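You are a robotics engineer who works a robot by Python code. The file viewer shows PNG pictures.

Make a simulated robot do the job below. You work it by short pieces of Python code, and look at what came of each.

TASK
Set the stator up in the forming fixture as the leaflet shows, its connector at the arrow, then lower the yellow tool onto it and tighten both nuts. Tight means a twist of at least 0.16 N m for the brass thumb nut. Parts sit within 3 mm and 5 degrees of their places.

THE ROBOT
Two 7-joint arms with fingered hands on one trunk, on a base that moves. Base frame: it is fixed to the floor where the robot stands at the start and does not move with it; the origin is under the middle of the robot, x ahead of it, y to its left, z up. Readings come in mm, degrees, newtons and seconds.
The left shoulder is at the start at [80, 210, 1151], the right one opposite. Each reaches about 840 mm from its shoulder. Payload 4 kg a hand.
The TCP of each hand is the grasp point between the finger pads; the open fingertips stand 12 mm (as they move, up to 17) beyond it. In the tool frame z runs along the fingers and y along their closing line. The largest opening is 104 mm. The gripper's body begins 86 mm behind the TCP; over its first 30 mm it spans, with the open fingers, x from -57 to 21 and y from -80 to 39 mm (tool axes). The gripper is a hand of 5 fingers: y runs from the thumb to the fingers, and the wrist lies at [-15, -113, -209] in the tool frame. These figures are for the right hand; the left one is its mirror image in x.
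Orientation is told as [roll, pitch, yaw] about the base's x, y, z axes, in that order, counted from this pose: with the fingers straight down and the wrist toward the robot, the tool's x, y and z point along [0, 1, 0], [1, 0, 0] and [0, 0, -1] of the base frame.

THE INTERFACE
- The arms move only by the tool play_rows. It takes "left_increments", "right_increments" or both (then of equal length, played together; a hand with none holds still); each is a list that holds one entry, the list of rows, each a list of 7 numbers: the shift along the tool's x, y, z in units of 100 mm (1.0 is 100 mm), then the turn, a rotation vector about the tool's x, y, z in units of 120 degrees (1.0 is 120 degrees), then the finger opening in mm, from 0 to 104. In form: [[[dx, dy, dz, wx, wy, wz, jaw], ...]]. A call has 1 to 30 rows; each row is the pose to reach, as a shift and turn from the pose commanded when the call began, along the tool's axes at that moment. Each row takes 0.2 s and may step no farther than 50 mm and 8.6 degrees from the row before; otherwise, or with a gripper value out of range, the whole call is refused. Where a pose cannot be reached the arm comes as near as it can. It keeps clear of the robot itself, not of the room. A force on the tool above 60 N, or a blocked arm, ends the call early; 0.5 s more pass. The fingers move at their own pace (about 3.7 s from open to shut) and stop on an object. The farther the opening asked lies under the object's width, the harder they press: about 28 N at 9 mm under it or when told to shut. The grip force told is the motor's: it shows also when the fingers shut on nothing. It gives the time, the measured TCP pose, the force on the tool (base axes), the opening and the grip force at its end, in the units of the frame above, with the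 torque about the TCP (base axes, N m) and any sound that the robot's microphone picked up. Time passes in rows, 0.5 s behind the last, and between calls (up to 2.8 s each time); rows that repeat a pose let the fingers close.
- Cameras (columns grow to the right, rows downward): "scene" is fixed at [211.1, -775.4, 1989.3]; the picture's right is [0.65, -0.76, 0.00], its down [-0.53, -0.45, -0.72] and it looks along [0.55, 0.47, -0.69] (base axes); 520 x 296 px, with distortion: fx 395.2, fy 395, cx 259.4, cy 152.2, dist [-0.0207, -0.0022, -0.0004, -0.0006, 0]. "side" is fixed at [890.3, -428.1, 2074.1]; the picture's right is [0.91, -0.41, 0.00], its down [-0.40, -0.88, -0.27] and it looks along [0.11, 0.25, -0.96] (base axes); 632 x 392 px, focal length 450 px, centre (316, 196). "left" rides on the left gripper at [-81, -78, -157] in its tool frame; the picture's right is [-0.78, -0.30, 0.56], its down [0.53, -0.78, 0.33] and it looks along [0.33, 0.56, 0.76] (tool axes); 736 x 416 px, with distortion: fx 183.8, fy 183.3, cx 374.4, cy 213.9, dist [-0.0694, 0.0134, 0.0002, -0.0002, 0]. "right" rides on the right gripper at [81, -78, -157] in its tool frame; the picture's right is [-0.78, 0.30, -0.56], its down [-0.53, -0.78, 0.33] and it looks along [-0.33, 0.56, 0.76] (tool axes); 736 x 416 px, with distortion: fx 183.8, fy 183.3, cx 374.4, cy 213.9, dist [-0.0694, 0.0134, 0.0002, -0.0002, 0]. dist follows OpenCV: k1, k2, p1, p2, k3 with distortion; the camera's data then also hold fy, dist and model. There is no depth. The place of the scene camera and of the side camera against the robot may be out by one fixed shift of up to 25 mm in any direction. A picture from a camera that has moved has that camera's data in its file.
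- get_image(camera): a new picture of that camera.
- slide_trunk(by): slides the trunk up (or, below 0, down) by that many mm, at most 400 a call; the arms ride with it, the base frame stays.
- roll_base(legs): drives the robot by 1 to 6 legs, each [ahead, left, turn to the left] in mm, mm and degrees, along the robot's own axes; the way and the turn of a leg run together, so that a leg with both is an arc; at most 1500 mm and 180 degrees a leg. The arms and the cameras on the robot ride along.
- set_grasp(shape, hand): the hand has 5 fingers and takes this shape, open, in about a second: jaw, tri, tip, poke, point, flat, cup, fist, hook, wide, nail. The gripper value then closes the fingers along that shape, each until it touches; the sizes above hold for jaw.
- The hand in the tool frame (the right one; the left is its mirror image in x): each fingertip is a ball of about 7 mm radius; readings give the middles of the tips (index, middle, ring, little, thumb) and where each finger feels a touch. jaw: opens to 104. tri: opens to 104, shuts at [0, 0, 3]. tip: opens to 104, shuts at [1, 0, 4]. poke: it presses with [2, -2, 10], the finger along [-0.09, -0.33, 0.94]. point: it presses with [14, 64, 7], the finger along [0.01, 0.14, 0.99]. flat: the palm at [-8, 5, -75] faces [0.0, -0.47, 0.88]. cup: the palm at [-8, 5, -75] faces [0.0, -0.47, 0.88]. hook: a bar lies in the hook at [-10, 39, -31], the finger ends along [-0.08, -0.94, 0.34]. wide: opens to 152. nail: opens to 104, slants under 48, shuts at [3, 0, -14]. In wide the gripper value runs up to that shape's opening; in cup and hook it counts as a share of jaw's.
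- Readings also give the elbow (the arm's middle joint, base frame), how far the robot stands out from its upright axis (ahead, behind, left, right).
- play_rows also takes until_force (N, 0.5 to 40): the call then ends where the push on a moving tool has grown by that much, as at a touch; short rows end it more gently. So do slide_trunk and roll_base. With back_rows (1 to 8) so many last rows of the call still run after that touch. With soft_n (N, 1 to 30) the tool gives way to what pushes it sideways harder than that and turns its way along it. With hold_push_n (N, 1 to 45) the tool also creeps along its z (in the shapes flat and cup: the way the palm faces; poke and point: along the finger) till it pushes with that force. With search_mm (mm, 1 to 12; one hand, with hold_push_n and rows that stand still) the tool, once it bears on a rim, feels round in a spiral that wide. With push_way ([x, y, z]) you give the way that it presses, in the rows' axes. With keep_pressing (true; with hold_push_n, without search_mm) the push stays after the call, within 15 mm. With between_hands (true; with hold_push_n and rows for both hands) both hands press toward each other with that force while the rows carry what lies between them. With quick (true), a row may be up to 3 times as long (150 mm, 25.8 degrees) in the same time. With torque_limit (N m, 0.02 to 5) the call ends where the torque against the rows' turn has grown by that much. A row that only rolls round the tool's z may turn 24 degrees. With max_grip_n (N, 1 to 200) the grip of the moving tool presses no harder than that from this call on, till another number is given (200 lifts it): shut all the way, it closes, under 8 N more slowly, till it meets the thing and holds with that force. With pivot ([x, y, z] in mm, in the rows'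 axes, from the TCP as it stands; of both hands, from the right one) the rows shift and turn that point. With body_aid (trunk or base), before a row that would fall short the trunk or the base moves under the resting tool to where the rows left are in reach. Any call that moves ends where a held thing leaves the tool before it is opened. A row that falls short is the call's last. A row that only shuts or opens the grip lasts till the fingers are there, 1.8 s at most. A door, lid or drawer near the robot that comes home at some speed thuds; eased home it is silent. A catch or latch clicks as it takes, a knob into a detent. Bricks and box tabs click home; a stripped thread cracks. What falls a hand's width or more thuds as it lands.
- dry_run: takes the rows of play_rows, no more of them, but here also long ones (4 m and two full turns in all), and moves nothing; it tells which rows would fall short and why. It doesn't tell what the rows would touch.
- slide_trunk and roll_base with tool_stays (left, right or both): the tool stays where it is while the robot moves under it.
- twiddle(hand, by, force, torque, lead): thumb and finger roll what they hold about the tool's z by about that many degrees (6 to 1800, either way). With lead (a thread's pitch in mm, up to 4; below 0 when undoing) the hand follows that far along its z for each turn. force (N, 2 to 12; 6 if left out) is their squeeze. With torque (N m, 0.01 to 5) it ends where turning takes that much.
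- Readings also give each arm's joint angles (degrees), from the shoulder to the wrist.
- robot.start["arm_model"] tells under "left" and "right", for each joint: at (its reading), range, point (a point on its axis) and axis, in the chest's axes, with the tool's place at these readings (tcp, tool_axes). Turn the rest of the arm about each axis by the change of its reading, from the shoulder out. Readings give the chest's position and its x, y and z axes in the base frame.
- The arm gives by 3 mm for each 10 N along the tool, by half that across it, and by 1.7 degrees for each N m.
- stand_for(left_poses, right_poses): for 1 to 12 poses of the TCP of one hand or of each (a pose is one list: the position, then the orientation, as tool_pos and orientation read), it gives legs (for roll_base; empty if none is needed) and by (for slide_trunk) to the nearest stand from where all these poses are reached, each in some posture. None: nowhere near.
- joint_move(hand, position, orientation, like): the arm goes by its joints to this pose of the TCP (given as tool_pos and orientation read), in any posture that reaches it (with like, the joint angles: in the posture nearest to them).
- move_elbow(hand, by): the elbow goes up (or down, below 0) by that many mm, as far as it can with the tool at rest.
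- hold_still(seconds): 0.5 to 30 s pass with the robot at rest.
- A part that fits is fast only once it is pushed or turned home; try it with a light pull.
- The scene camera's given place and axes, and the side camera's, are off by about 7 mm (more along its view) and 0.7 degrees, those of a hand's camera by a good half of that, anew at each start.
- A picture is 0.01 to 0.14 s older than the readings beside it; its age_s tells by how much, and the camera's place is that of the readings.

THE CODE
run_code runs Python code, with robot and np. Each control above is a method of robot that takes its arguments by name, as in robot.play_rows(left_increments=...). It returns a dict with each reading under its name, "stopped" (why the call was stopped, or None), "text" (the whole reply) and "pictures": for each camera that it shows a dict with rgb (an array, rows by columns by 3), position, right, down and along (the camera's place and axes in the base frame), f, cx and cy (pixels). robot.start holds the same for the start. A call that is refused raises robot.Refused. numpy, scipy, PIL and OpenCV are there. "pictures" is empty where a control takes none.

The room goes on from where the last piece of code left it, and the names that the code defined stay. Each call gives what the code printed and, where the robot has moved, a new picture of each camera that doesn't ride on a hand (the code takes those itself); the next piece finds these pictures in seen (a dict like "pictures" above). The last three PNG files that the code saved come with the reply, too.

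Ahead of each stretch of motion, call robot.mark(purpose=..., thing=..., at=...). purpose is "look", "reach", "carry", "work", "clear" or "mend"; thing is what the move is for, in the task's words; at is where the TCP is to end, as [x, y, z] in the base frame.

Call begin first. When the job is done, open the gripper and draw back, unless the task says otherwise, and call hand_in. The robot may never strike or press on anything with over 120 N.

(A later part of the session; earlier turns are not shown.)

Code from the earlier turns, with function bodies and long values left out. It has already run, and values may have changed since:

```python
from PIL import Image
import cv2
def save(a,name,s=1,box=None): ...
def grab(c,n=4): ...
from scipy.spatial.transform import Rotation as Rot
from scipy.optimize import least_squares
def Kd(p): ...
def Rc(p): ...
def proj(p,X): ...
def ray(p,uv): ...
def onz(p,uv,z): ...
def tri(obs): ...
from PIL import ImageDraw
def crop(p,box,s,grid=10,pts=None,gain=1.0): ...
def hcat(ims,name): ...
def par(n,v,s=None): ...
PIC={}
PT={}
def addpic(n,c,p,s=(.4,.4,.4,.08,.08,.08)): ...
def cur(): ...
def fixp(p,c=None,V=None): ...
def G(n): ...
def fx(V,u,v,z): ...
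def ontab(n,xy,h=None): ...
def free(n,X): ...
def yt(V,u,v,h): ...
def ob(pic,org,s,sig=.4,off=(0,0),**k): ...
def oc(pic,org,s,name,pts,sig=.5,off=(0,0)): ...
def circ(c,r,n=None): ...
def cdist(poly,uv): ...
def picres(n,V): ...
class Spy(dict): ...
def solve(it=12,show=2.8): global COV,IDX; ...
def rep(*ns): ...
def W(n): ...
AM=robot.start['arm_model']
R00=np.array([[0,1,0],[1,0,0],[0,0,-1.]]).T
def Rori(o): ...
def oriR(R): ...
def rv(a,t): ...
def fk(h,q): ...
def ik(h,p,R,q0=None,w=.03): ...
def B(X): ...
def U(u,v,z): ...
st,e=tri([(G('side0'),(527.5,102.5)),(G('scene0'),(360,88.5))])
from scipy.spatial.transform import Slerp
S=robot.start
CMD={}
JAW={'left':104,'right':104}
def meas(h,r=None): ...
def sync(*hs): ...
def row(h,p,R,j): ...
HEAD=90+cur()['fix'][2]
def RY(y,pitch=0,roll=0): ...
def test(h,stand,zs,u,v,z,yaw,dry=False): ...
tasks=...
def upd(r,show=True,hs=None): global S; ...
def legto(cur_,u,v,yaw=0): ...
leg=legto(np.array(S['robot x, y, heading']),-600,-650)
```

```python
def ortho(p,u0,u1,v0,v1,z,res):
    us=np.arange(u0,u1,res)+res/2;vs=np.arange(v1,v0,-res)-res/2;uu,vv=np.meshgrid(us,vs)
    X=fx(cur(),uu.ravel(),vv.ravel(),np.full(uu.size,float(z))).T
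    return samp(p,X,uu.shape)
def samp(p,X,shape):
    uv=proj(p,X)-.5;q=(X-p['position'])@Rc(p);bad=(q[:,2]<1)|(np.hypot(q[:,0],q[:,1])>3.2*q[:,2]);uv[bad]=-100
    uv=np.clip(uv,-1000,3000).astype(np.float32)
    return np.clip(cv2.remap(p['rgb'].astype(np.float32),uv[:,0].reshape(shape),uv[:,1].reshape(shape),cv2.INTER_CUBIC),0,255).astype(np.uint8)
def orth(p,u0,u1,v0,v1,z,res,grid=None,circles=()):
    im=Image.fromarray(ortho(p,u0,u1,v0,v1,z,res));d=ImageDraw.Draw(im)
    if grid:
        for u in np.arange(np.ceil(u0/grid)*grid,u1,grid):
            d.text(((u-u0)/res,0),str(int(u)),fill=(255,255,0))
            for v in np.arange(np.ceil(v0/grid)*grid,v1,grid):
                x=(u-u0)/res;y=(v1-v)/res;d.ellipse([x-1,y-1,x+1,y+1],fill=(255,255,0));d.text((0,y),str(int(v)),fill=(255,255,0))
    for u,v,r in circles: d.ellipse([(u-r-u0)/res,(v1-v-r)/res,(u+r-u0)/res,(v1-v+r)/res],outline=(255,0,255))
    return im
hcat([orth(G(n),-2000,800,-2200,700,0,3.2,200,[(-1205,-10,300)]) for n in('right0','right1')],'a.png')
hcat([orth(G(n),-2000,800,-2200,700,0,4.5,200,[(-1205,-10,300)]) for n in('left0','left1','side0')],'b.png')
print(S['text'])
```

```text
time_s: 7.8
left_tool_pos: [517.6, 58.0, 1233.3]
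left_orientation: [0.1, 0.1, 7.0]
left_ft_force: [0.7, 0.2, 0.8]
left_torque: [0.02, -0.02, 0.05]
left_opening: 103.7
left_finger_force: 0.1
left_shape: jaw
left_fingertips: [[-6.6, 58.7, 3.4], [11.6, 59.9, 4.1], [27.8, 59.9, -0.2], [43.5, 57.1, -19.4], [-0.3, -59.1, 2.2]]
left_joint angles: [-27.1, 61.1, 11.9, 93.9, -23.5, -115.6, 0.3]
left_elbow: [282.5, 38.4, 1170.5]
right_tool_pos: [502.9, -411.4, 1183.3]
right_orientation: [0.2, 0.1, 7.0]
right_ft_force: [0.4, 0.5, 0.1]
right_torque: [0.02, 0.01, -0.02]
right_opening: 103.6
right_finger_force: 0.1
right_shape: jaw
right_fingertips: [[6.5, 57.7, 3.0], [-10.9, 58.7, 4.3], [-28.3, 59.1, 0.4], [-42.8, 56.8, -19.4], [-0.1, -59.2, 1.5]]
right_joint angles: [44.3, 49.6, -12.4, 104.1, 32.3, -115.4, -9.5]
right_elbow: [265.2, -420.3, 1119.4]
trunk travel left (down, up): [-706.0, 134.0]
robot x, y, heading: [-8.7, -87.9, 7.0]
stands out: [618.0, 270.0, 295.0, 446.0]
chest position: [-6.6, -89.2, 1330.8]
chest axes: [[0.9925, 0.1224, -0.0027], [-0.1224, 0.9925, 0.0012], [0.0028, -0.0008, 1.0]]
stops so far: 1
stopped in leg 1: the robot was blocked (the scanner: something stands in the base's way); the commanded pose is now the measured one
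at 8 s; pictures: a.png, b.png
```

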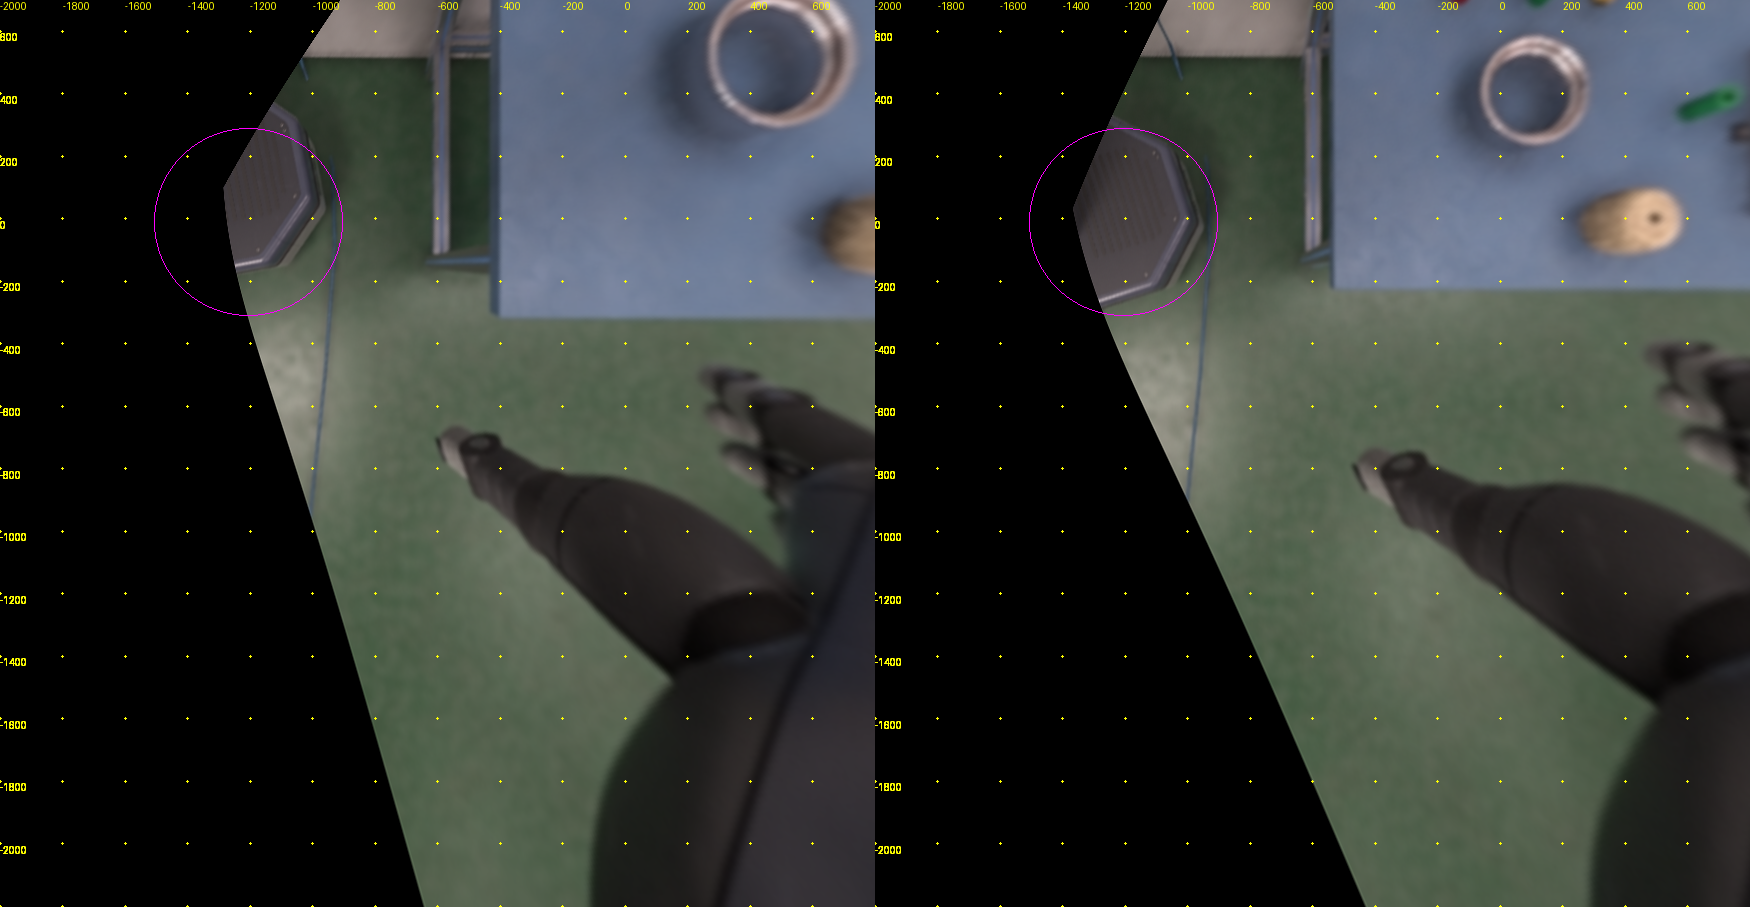

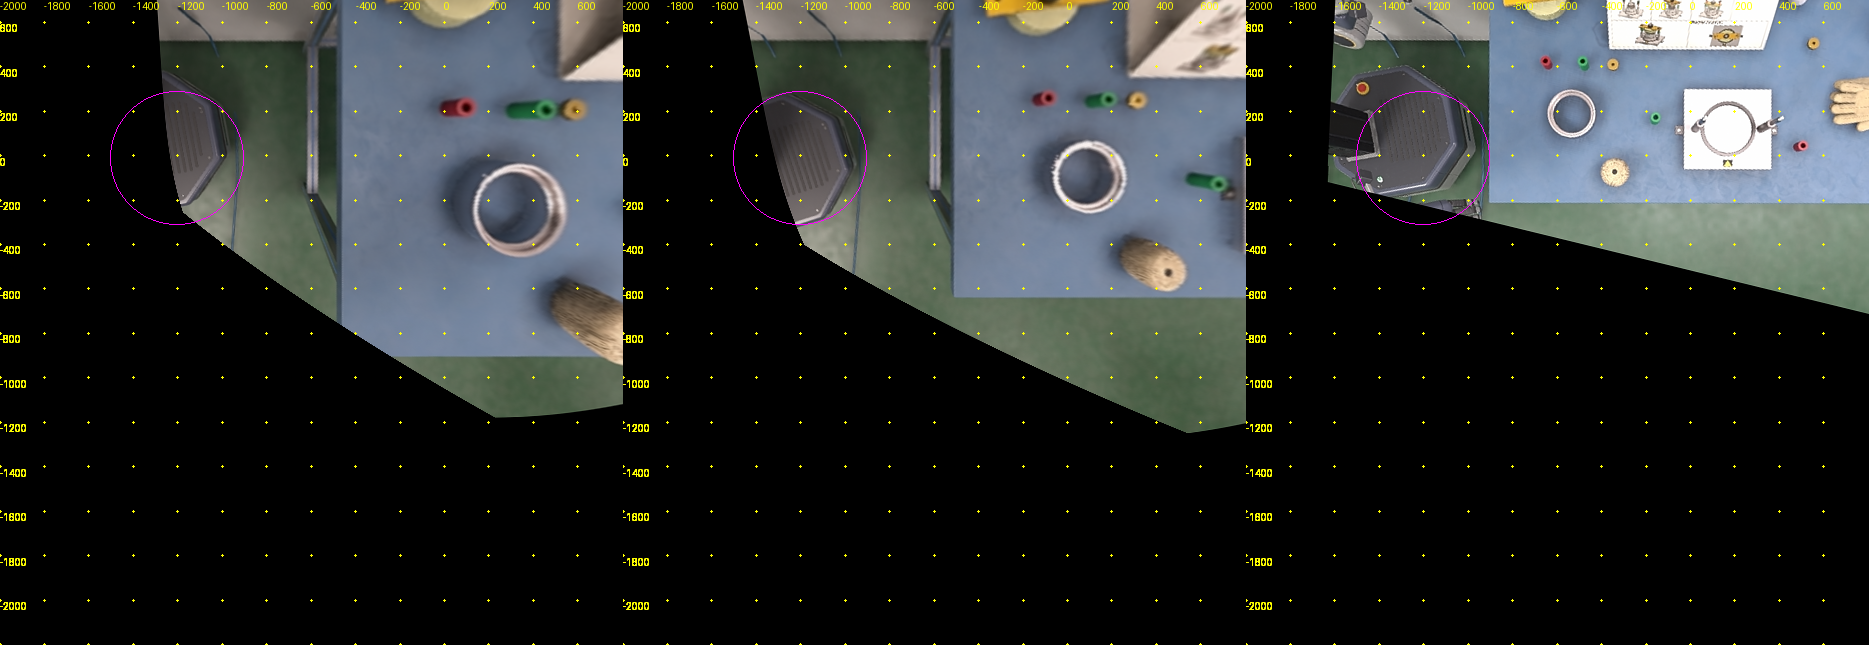

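```python
def plan(h,wps,step=38,ang=7,rnd=40,n=None,jaw=None,jr=(0,.01)):
    p0,R0=CMD[h];Ps=[p0]+[np.array(w[0],float) for w in wps];Rs=[R0]
    for w in wps: Rs.append(Rs[-1] if w[1] is None else w[1])
    Rr=Rot.from_matrix(np.array(Rs))
    L=[max(np.linalg.norm(Ps[i+1]-Ps[i]),np.degrees((Rr[i].inv()*Rr[i+1]).magnitude())*step/ang,1e-3) for i in range(len(wps))]
    s=np.r_[0,np.cumsum(L)];sl=Slerp(s,Rr);Ps=np.array(Ps)
    lin=lambda x:np.array([np.interp(x,s,Ps[:,k]) for k in range(3)])
    def pos(x):
        for i in range(1,len(s)-1):
            r=min(rnd,L[i-1]/2,L[i]/2)
            if abs(x-s[i])<r:
                t=(x-s[i]+r)/(2*r);return (1-t)**2*lin(s[i]-r)+2*t*(1-t)*Ps[i]+t*t*lin(s[i]+r)
        return lin(x)
    n=n or max(1,int(np.ceil(s[-1]/step+ (2 if s[-1]>step else 1))))
    w=np.minimum(1,np.minimum(np.arange(1,n+1),np.arange(n,0,-1))/3);x=np.minimum(np.cumsum(w)/w.sum()*s[-1],s[-1])
    j1=JAW[h] if jaw is None else jaw
    return [(pos(a),sl(a).as_matrix(),np.interp((i+1)/n,jr,[JAW[h],j1])) for i,a in enumerate(x)]
def play(pl,dry=False,show=True,**kw):
    n=max(len(v) for v in pl.values());pl={h:v+[v[-1]]*(n-len(v)) for h,v in pl.items()}
    if dry:
        ix=np.unique(np.linspace(0,n-1,min(n,30)).round().astype(int))
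        r=robot.dry_run(**{h+'_increments':[[row(h,*v[i]) for i in ix]] for h,v in pl.items()});t=r['text'].split('\n')[0];print('dry',n,t);return 'every row is in reach' in t
    for a in range(0,n,30):
        r=robot.play_rows(**{h+'_increments':[[row(h,*x) for x in v[a:a+30]]] for h,v in pl.items()},**kw)
        upd(r,show and(a+30>=n or bool(r['stopped'])),list(pl))
        for h,v in pl.items():
            x=v[a:a+30][-1];CMD[h]=(x[0],x[1]);JAW[h]=x[2]
            if r['stopped'] or 'hold_push_n' in kw or 'soft_n' in kw: sync(h)
        if r['stopped']:break
    return r
def go(h,wps,check=True,kw={},**k):
    pl={h:plan(h,wps,**k)}
    if check and not play(pl,dry=True): raise Exception('dry run fails')
    return play(pl,**kw)
p,R=CMD['right']
robot.mark(purpose='look',thing='what blocks the way to the bench front',at=[470,-450,1183])
go('right',[([470,-450,1183],Rori([0,0,7-60]))])
pr=grab('right',2);save(pr['rgb'],'a.png',2)
hcat([orth(fixp(pr,'right'),-2400,400,-2200,700,0,3.2,200,[(-1205,-10,265)])],'b.png')
```

```text
dry 11 every row is in reach
t 11.1 stopped: None base [-8.7, -87.9, 7.0] chest [-7.7, -90.6, 1329.4]
  right B [-668.2 -273.4 1182.1] ori [  -0.1    0.  -132.2] F [-0.3, 0.6, 0.1] T [0.01, -0.03, 0.02] open 103.6 grip 0.0 q [71.0, 75.3, -63.8, 110.7, 42.3, -115.9, 74.7]
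   right joints allow a turn about the tool's z of [30.0, -180.0]
   stops so far 1
at 11 s; pictures: scene, side, a.png, b.png
```

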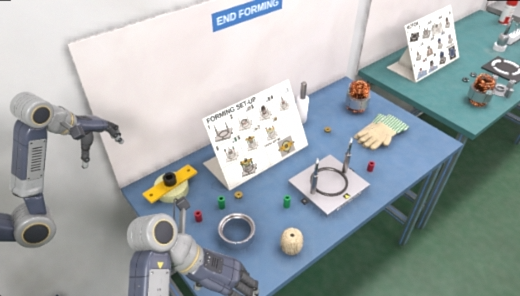

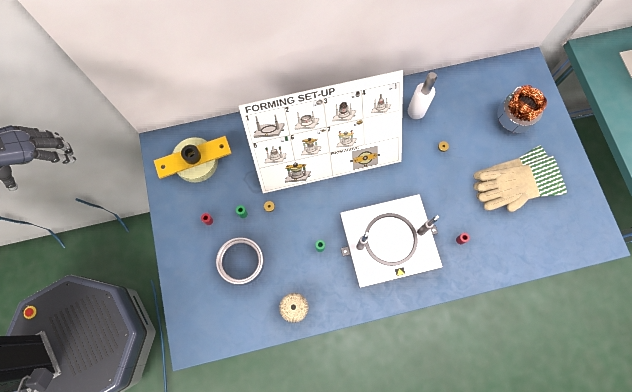

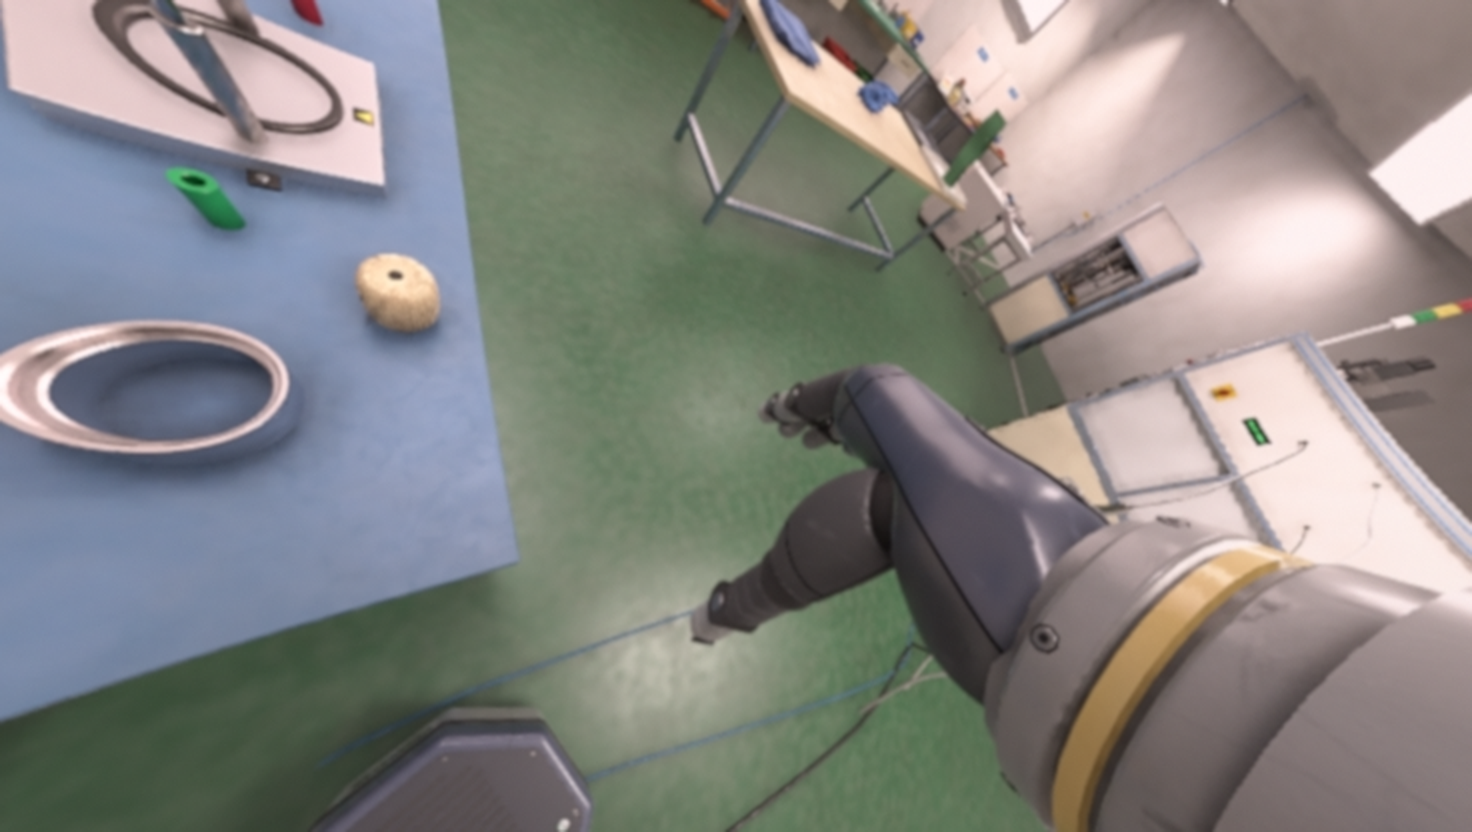

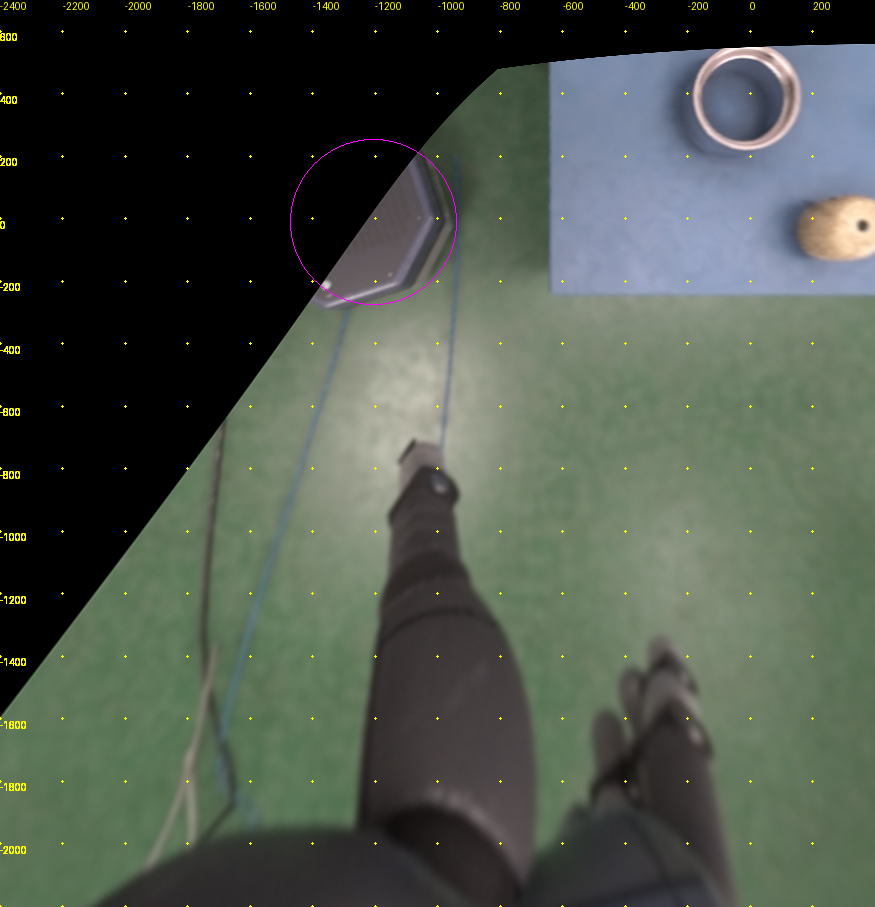

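```python
ps=grab('side',4);pl=grab('left',4)
hcat([crop(pr,(140,280,500,416),5,20,gain=1.4)],'a.png')
hcat([crop(ps,(0,180,200,392),4.5,20,gain=1.4),crop(pl,(410,290,736,416),3,20,gain=1.6)],'b.png')
```

```text
at 11 s; pictures: a.png, b.png
```

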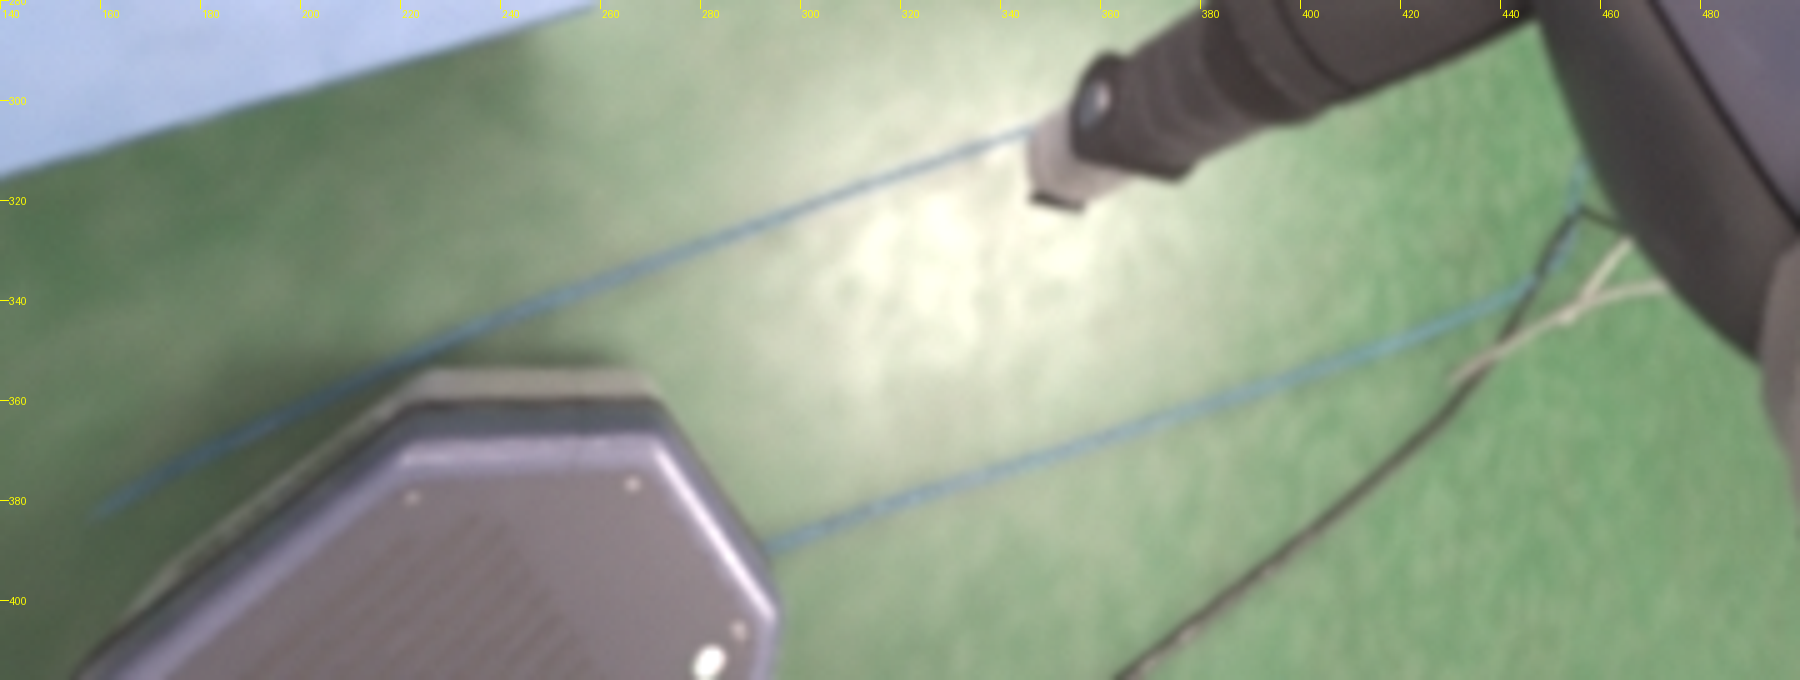

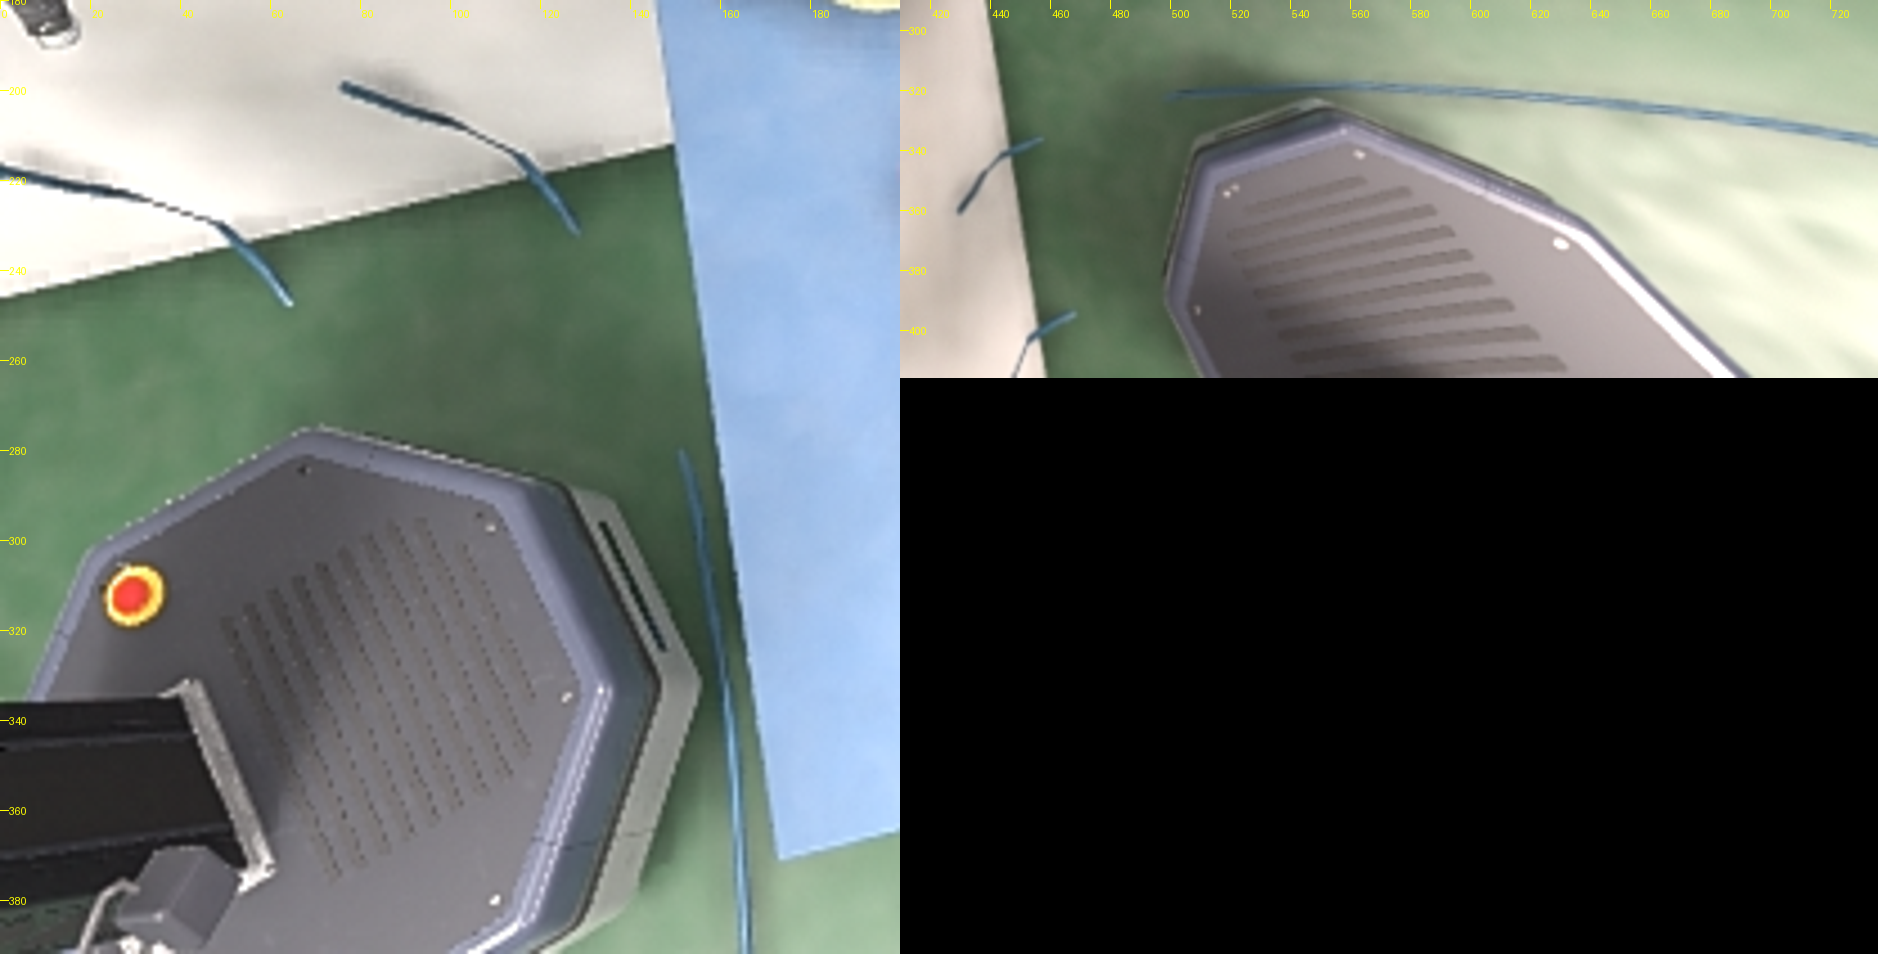

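```python
robot.mark(purpose='reach',thing='support ring',at=[770,-187,825])
leg=legto(np.array(S['robot x, y, heading']),-600,-600);print(leg)
upd(robot.roll_base(legs=[leg]));sync()
print(B(S['robot x, y, heading']),S['stands out'])
```

```text
[-128.51096947475162, -895.111004239979, 72.20988985565249]
t 12.8 stopped: stopped in leg 1: the robot was blocked (the scanner: something stands in the base's way); the commanded pose is now the measured one base [-8.7, -87.9, 7.0] chest [-7.7, -90.6, 1329.4]
  left B [-715.8  232.2 1233.3] ori [  0.1   0.1 -72.2] F [0.0, -0.1, 0.0] T [-0.03, -0.01, 0.0] open 103.7 grip 0.0 q [-27.1, 61.4, 11.9, 93.8, -23.5, -115.7, 0.2]
  right B [-668.  -273.1 1182.1] ori [  -0.1    0.  -132.2] F [0.1, 1.1, -0.7] T [-0.01, 0.0, -0.02] open 103.6 grip 0.1 q [70.9, 75.3, -63.8, 110.7, 42.3, -115.9, 74.7]
   stops so far 2
   stopped in leg 1 the robot was blocked (the scanner: something stands in the base's way); the commanded pose is now the measured one
[-1205.5    -9.7     7. ] [618.0, 270.0, 295.0, 564.0]
at 13 s; pictures: scene, side
```

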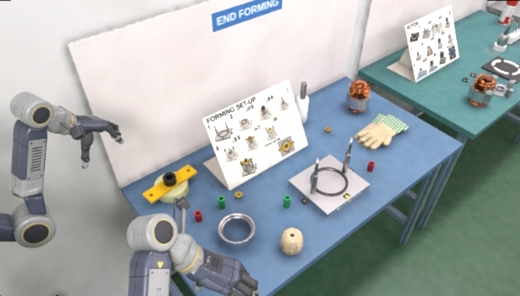

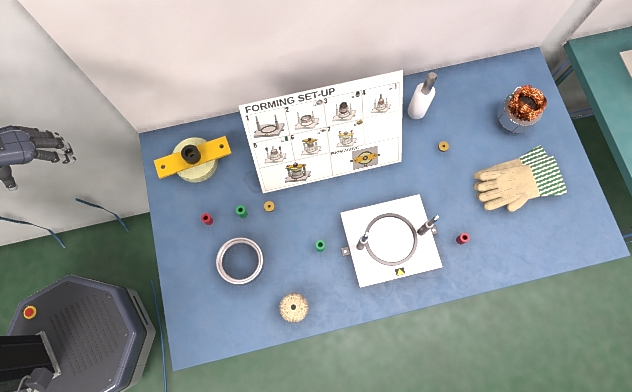

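```python
c=np.array(S['robot x, y, heading'])
leg=legto(c,-960,-400,c[2]-HEAD);print(leg)
upd(robot.roll_base(legs=[leg]));sync()
print(B(S['robot x, y, heading']),S['stands out'])
```

```text
[114.46511162401642, -446.66070816270764, 0.0]
t 14.5 stopped: stopped in leg 1: the robot was blocked (the scanner: something stands in the base's way); the commanded pose is now the measured one base [-8.7, -87.9, 7.0] chest [-7.7, -90.6, 1329.4]
  left B [-715.8  232.2 1233.3] ori [  0.1   0.1 -72.2] F [-0.7, 0.0, -0.5] T [-0.02, 0.01, -0.01] open 103.7 grip 0.2 q [-27.1, 61.4, 11.9, 93.8, -23.5, -115.7, 0.2]
  right B [-668.  -273.1 1182.2] ori [  -0.1    0.  -132.2] F [-0.2, -0.2, -0.1] T [-0.01, -0.01, 0.0] open 103.6 grip 0.0 q [70.9, 75.3, -63.8, 110.7, 42.3, -115.9, 74.7]
   stops so far 3
   stopped in leg 1 the robot was blocked (the scanner: something stands in the base's way); the commanded pose is now the measured one
[-1205.5    -9.7     7. ] [618.0, 270.0, 295.0, 564.0]
at 15 s; pictures: scene, side
```

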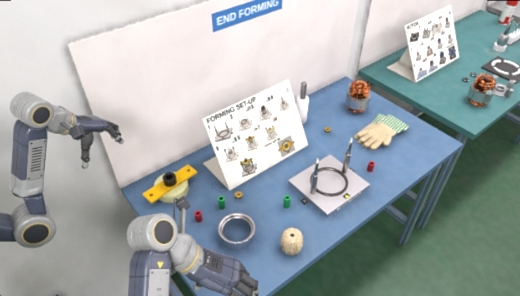

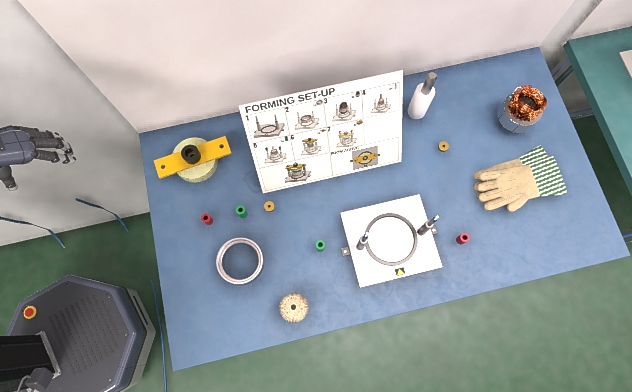

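```python
c=np.array(S['robot x, y, heading'])
leg=legto(c,-980,-10,c[2]-HEAD);print(leg)
upd(robot.roll_base(legs=[leg]));sync()
print(B(S['robot x, y, heading']),S['stands out'])
```

```text
[214.57854033493837, -69.19905263761568, 0.0]
t 16.2 stopped: stopped in leg 1: the robot was blocked (the scanner: something stands in the base's way); the commanded pose is now the measured one base [-8.7, -87.9, 7.0] chest [-7.7, -90.6, 1329.4]
  left B [-715.8  232.2 1233.3] ori [  0.1   0.1 -72.2] F [0.2, 0.9, 0.6] T [-0.02, 0.01, 0.0] open 103.7 grip 0.0 q [-27.1, 61.4, 11.9, 93.8, -23.5, -115.7, 0.2]
  right B [-668.  -273.1 1182.2] ori [  -0.1    0.  -132.2] F [-0.3, 0.0, 1.0] T [0.03, 0.0, 0.04] open 103.6 grip 0.0 q [70.9, 75.3, -63.8, 110.7, 42.3, -115.9, 74.7]
   stops so far 4
   stopped in leg 1 the robot was blocked (the scanner: something stands in the base's way); the commanded pose is now the measured one
[-1205.5    -9.7     7. ] [618.0, 270.0, 295.0, 564.0]
at 16 s; pictures: scene, side
```

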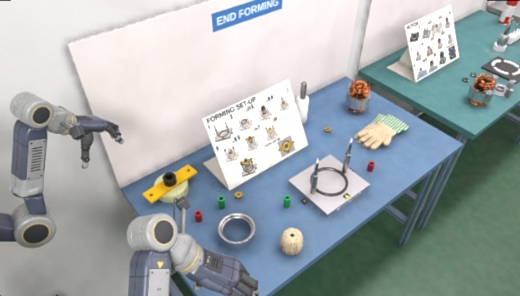

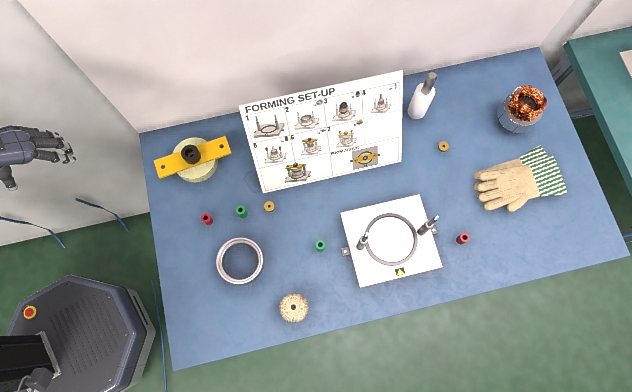

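```python
robot.mark(purpose='mend',thing='way round to the bench front',at=[770,-187,825])
c=np.array(S['robot x, y, heading'])
leg=legto(c,-1340,-640,c[2]-HEAD);print(leg)
upd(robot.roll_base(legs=[leg]));sync()
print(B(S['robot x, y, heading']),S['stands out'])
pr=grab('right',2);save(pr['rgb'],'a.png',2);pl=grab('left',2);save(pl['rgb'],'b.png',2)
```

```text
[-320.6915320774811, -559.0826608340966, 0.0]
t 20.6 stopped: stopped in leg 1: the robot was blocked (the scanner: something stands in the base's way); the commanded pose is now the measured one base [-41.1, -164.2, 7.1] chest [-34.4, -157.8, 1329.7]
  left B [-731.9  158.2 1233.5] ori [  0.    0.1 -72.2] F [-0.1, -0.3, 0.2] T [0.03, -0.02, -0.01] open 103.7 grip 0.1 q [-27.2, 61.3, 11.7, 94.2, -23.7, -116.0, 0.3]
  right B [-683.6 -348.8 1183.5] ori [  -0.2   -0.1 -132.2] F [0.2, 0.7, -0.2] T [0.0, -0.01, 0.01] open 103.6 grip 0.1 q [71.3, 75.2, -63.7, 111.1, 42.4, -116.0, 74.6]
   stops so far 5
   stopped in leg 1 the robot was blocked (the scanner: something stands in the base's way); the commanded pose is now the measured one
[-1223.    -90.7     7.1] [618.0, 270.0, 299.0, 561.0]
at 21 s; pictures: scene, side, a.png, b.png
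```

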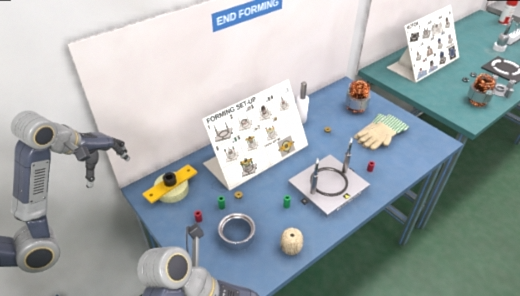

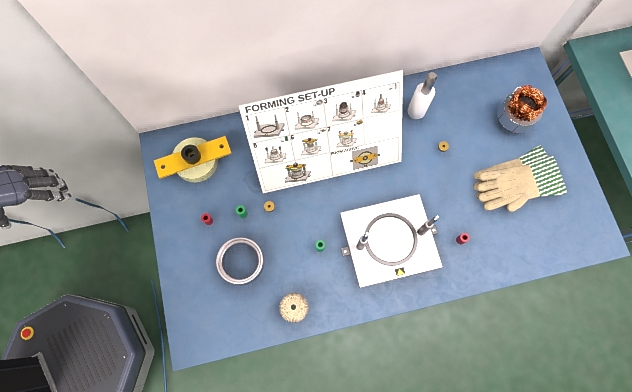

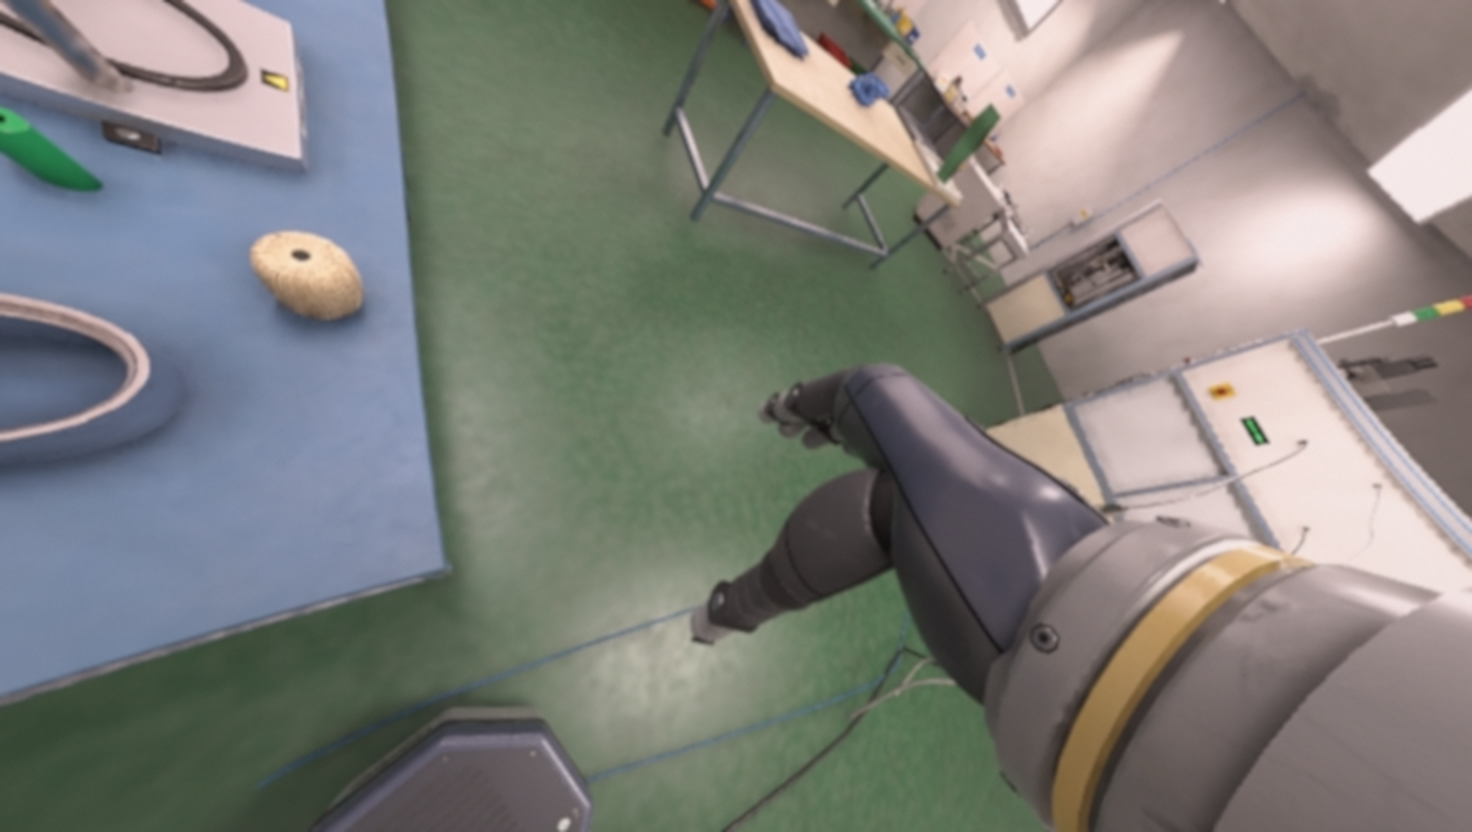

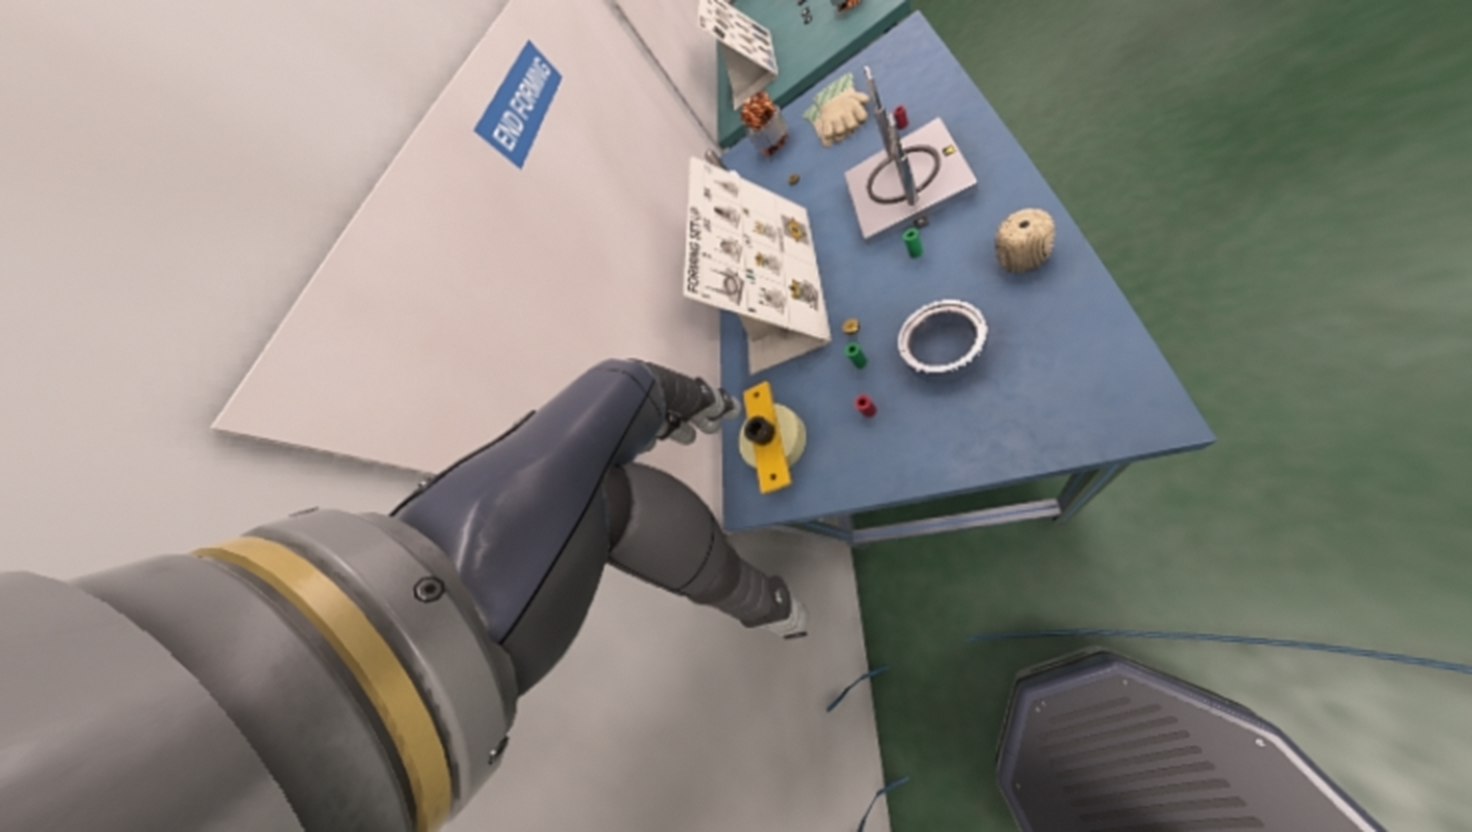

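```python
print(S['text'])
r=robot.get_image(camera='side');print(r['text'])
ps=grab('side',4)
hcat([orth(fixp(pr,'right'),-1800,-400,-1300,600,0,2,100,[(-1223,-91,265)]),orth(fixp(pl,'left'),-1500,-500,-1300,600,0,2,100,[(-1223,-91,265)]),orth(fixp(ps,'side'),-1700,-600,-1300,600,0,2,100,[(-1223,-91,265)])],'a.png')
```

```text
time_s: 20.6
left_tool_pos: [487.9, -11.7, 1233.5]
left_orientation: [0.0, 0.1, 7.0]
left_ft_force: [-0.1, -0.3, 0.2]
left_torque: [0.03, -0.02, -0.01]
left_opening: 103.7
left_finger_force: 0.1
left_shape: jaw
left_fingertips: [[-6.6, 58.7, 3.4], [11.6, 59.9, 4.1], [27.8, 59.9, -0.2], [43.5, 57.1, -19.4], [-0.3, -59.1, 2.2]]
left_joint angles: [-27.2, 61.3, 11.7, 94.2, -23.7, -116.0, 0.3]
left_elbow: [250.8, -35.5, 1171.2]
right_tool_pos: [440.4, -518.7, 1183.5]
right_orientation: [-0.2, -0.1, -53.0]
right_ft_force: [0.2, 0.7, -0.2]
right_torque: [0.0, -0.01, 0.01]
right_opening: 103.6
right_finger_force: 0.1
right_shape: jaw
right_fingertips: [[6.5, 57.7, 3.0], [-10.9, 58.7, 4.3], [-28.3, 59.1, 0.4], [-42.8, 56.8, -19.4], [-0.1, -59.2, 1.5]]
right_joint angles: [71.3, 75.2, -63.7, 111.1, 42.4, -116.0, 74.6]
right_elbow: [171.8, -628.0, 1243.7]
trunk travel left (down, up): [-705.0, 135.0]
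robot x, y, heading: [-41.1, -164.2, 7.1]
stands out: [618.0, 270.0, 299.0, 561.0]
chest position: [-34.4, -157.8, 1329.7]
chest axes: [[0.9924, 0.1227, -0.0042], [-0.1227, 0.9924, -0.0013], [0.004, 0.0018, 1.0]]
stops so far: 5
stopped in leg 1: the robot was blocked (the scanner: something stands in the base's way); the commanded pose is now the measured one
taken
at 21 s; pictures: a.png
```

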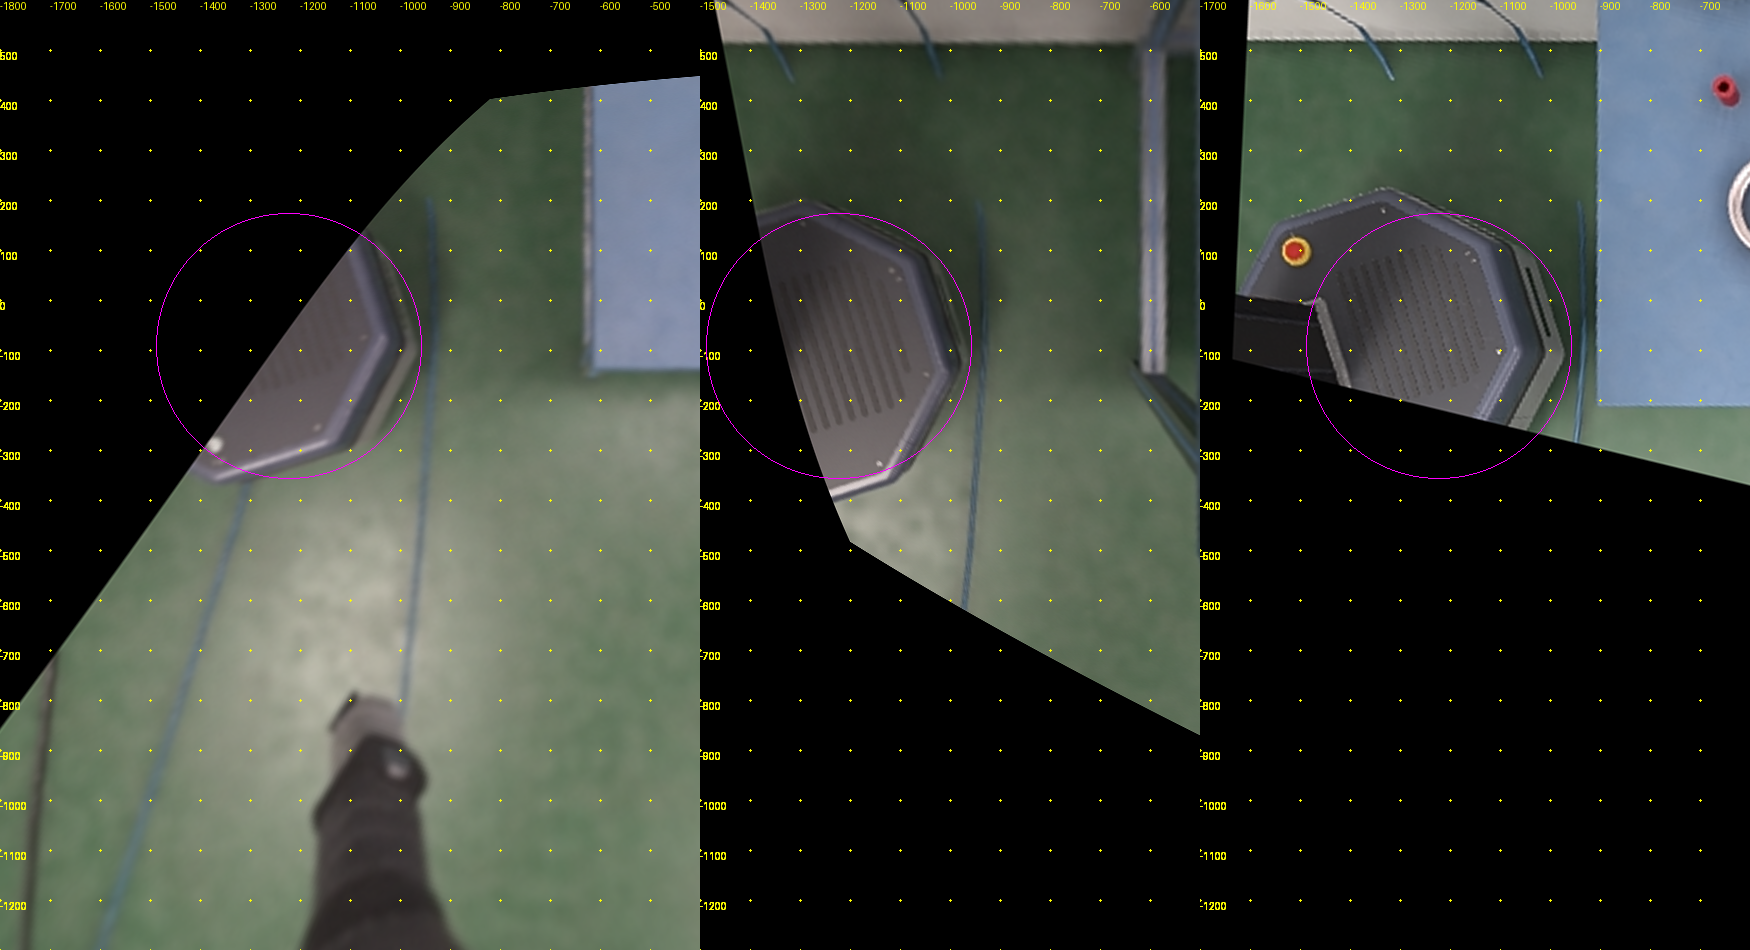

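```python
import time
def after(c,legs):
    c=np.array(c,float)
    for a,l,t in legs:
        t=np.radians(t);d=np.array([a,l]) if abs(t)<1e-6 else np.array([[np.sin(t),-(1-np.cos(t))],[1-np.cos(t),np.sin(t)]])@[a,l]/t
        h=np.radians(c[2]);c[:2]+=np.array([[np.cos(h),-np.sin(h)],[np.sin(h),np.cos(h)]])@d;c[2]+=np.degrees(t)
    return c
c=np.array(S['robot x, y, heading'])
for (u,v,z,y) in [(0,0,850,0),(-422,39,825,-70),(-300,-300,900,-90)]:
    t=time.time()
    r=robot.stand_for(left_poses=[[*U(u,v,z),0,0,HEAD+y]]);print(r['text'],{k:v for k,v in r.items() if k not in('text','pictures')},time.time()-t)
    if r.get('legs'): print(B(after(c,r['legs'])))
```

```text
legs: [[675.0, -600.0, 0.0]]
by: 0.0 {'stopped': None, 'legs': [[675.0, -600.0, 0.0]], 'by': 0.0} 0.2804896831512451
[-396.3 -454.3    7.1]
legs: [[225.0, -150.0, 0.0]]
by: -100.0 {'stopped': None, 'legs': [[225.0, -150.0, 0.0]], 'by': -100.0} 0.3161180019378662
[-962.8 -164.3    7.1]
legs: [[225.0, -375.0, 0.0], [0.0, 0.0, -15.0]]
by: 0.0 {'stopped': None, 'legs': [[225.0, -375.0, 0.0], [0.0, 0.0, -15.0]], 'by': 0.0} 0.27356576919555664
[-893.7 -378.4   -7.9]
at 21 s; pictures: scene, side
```

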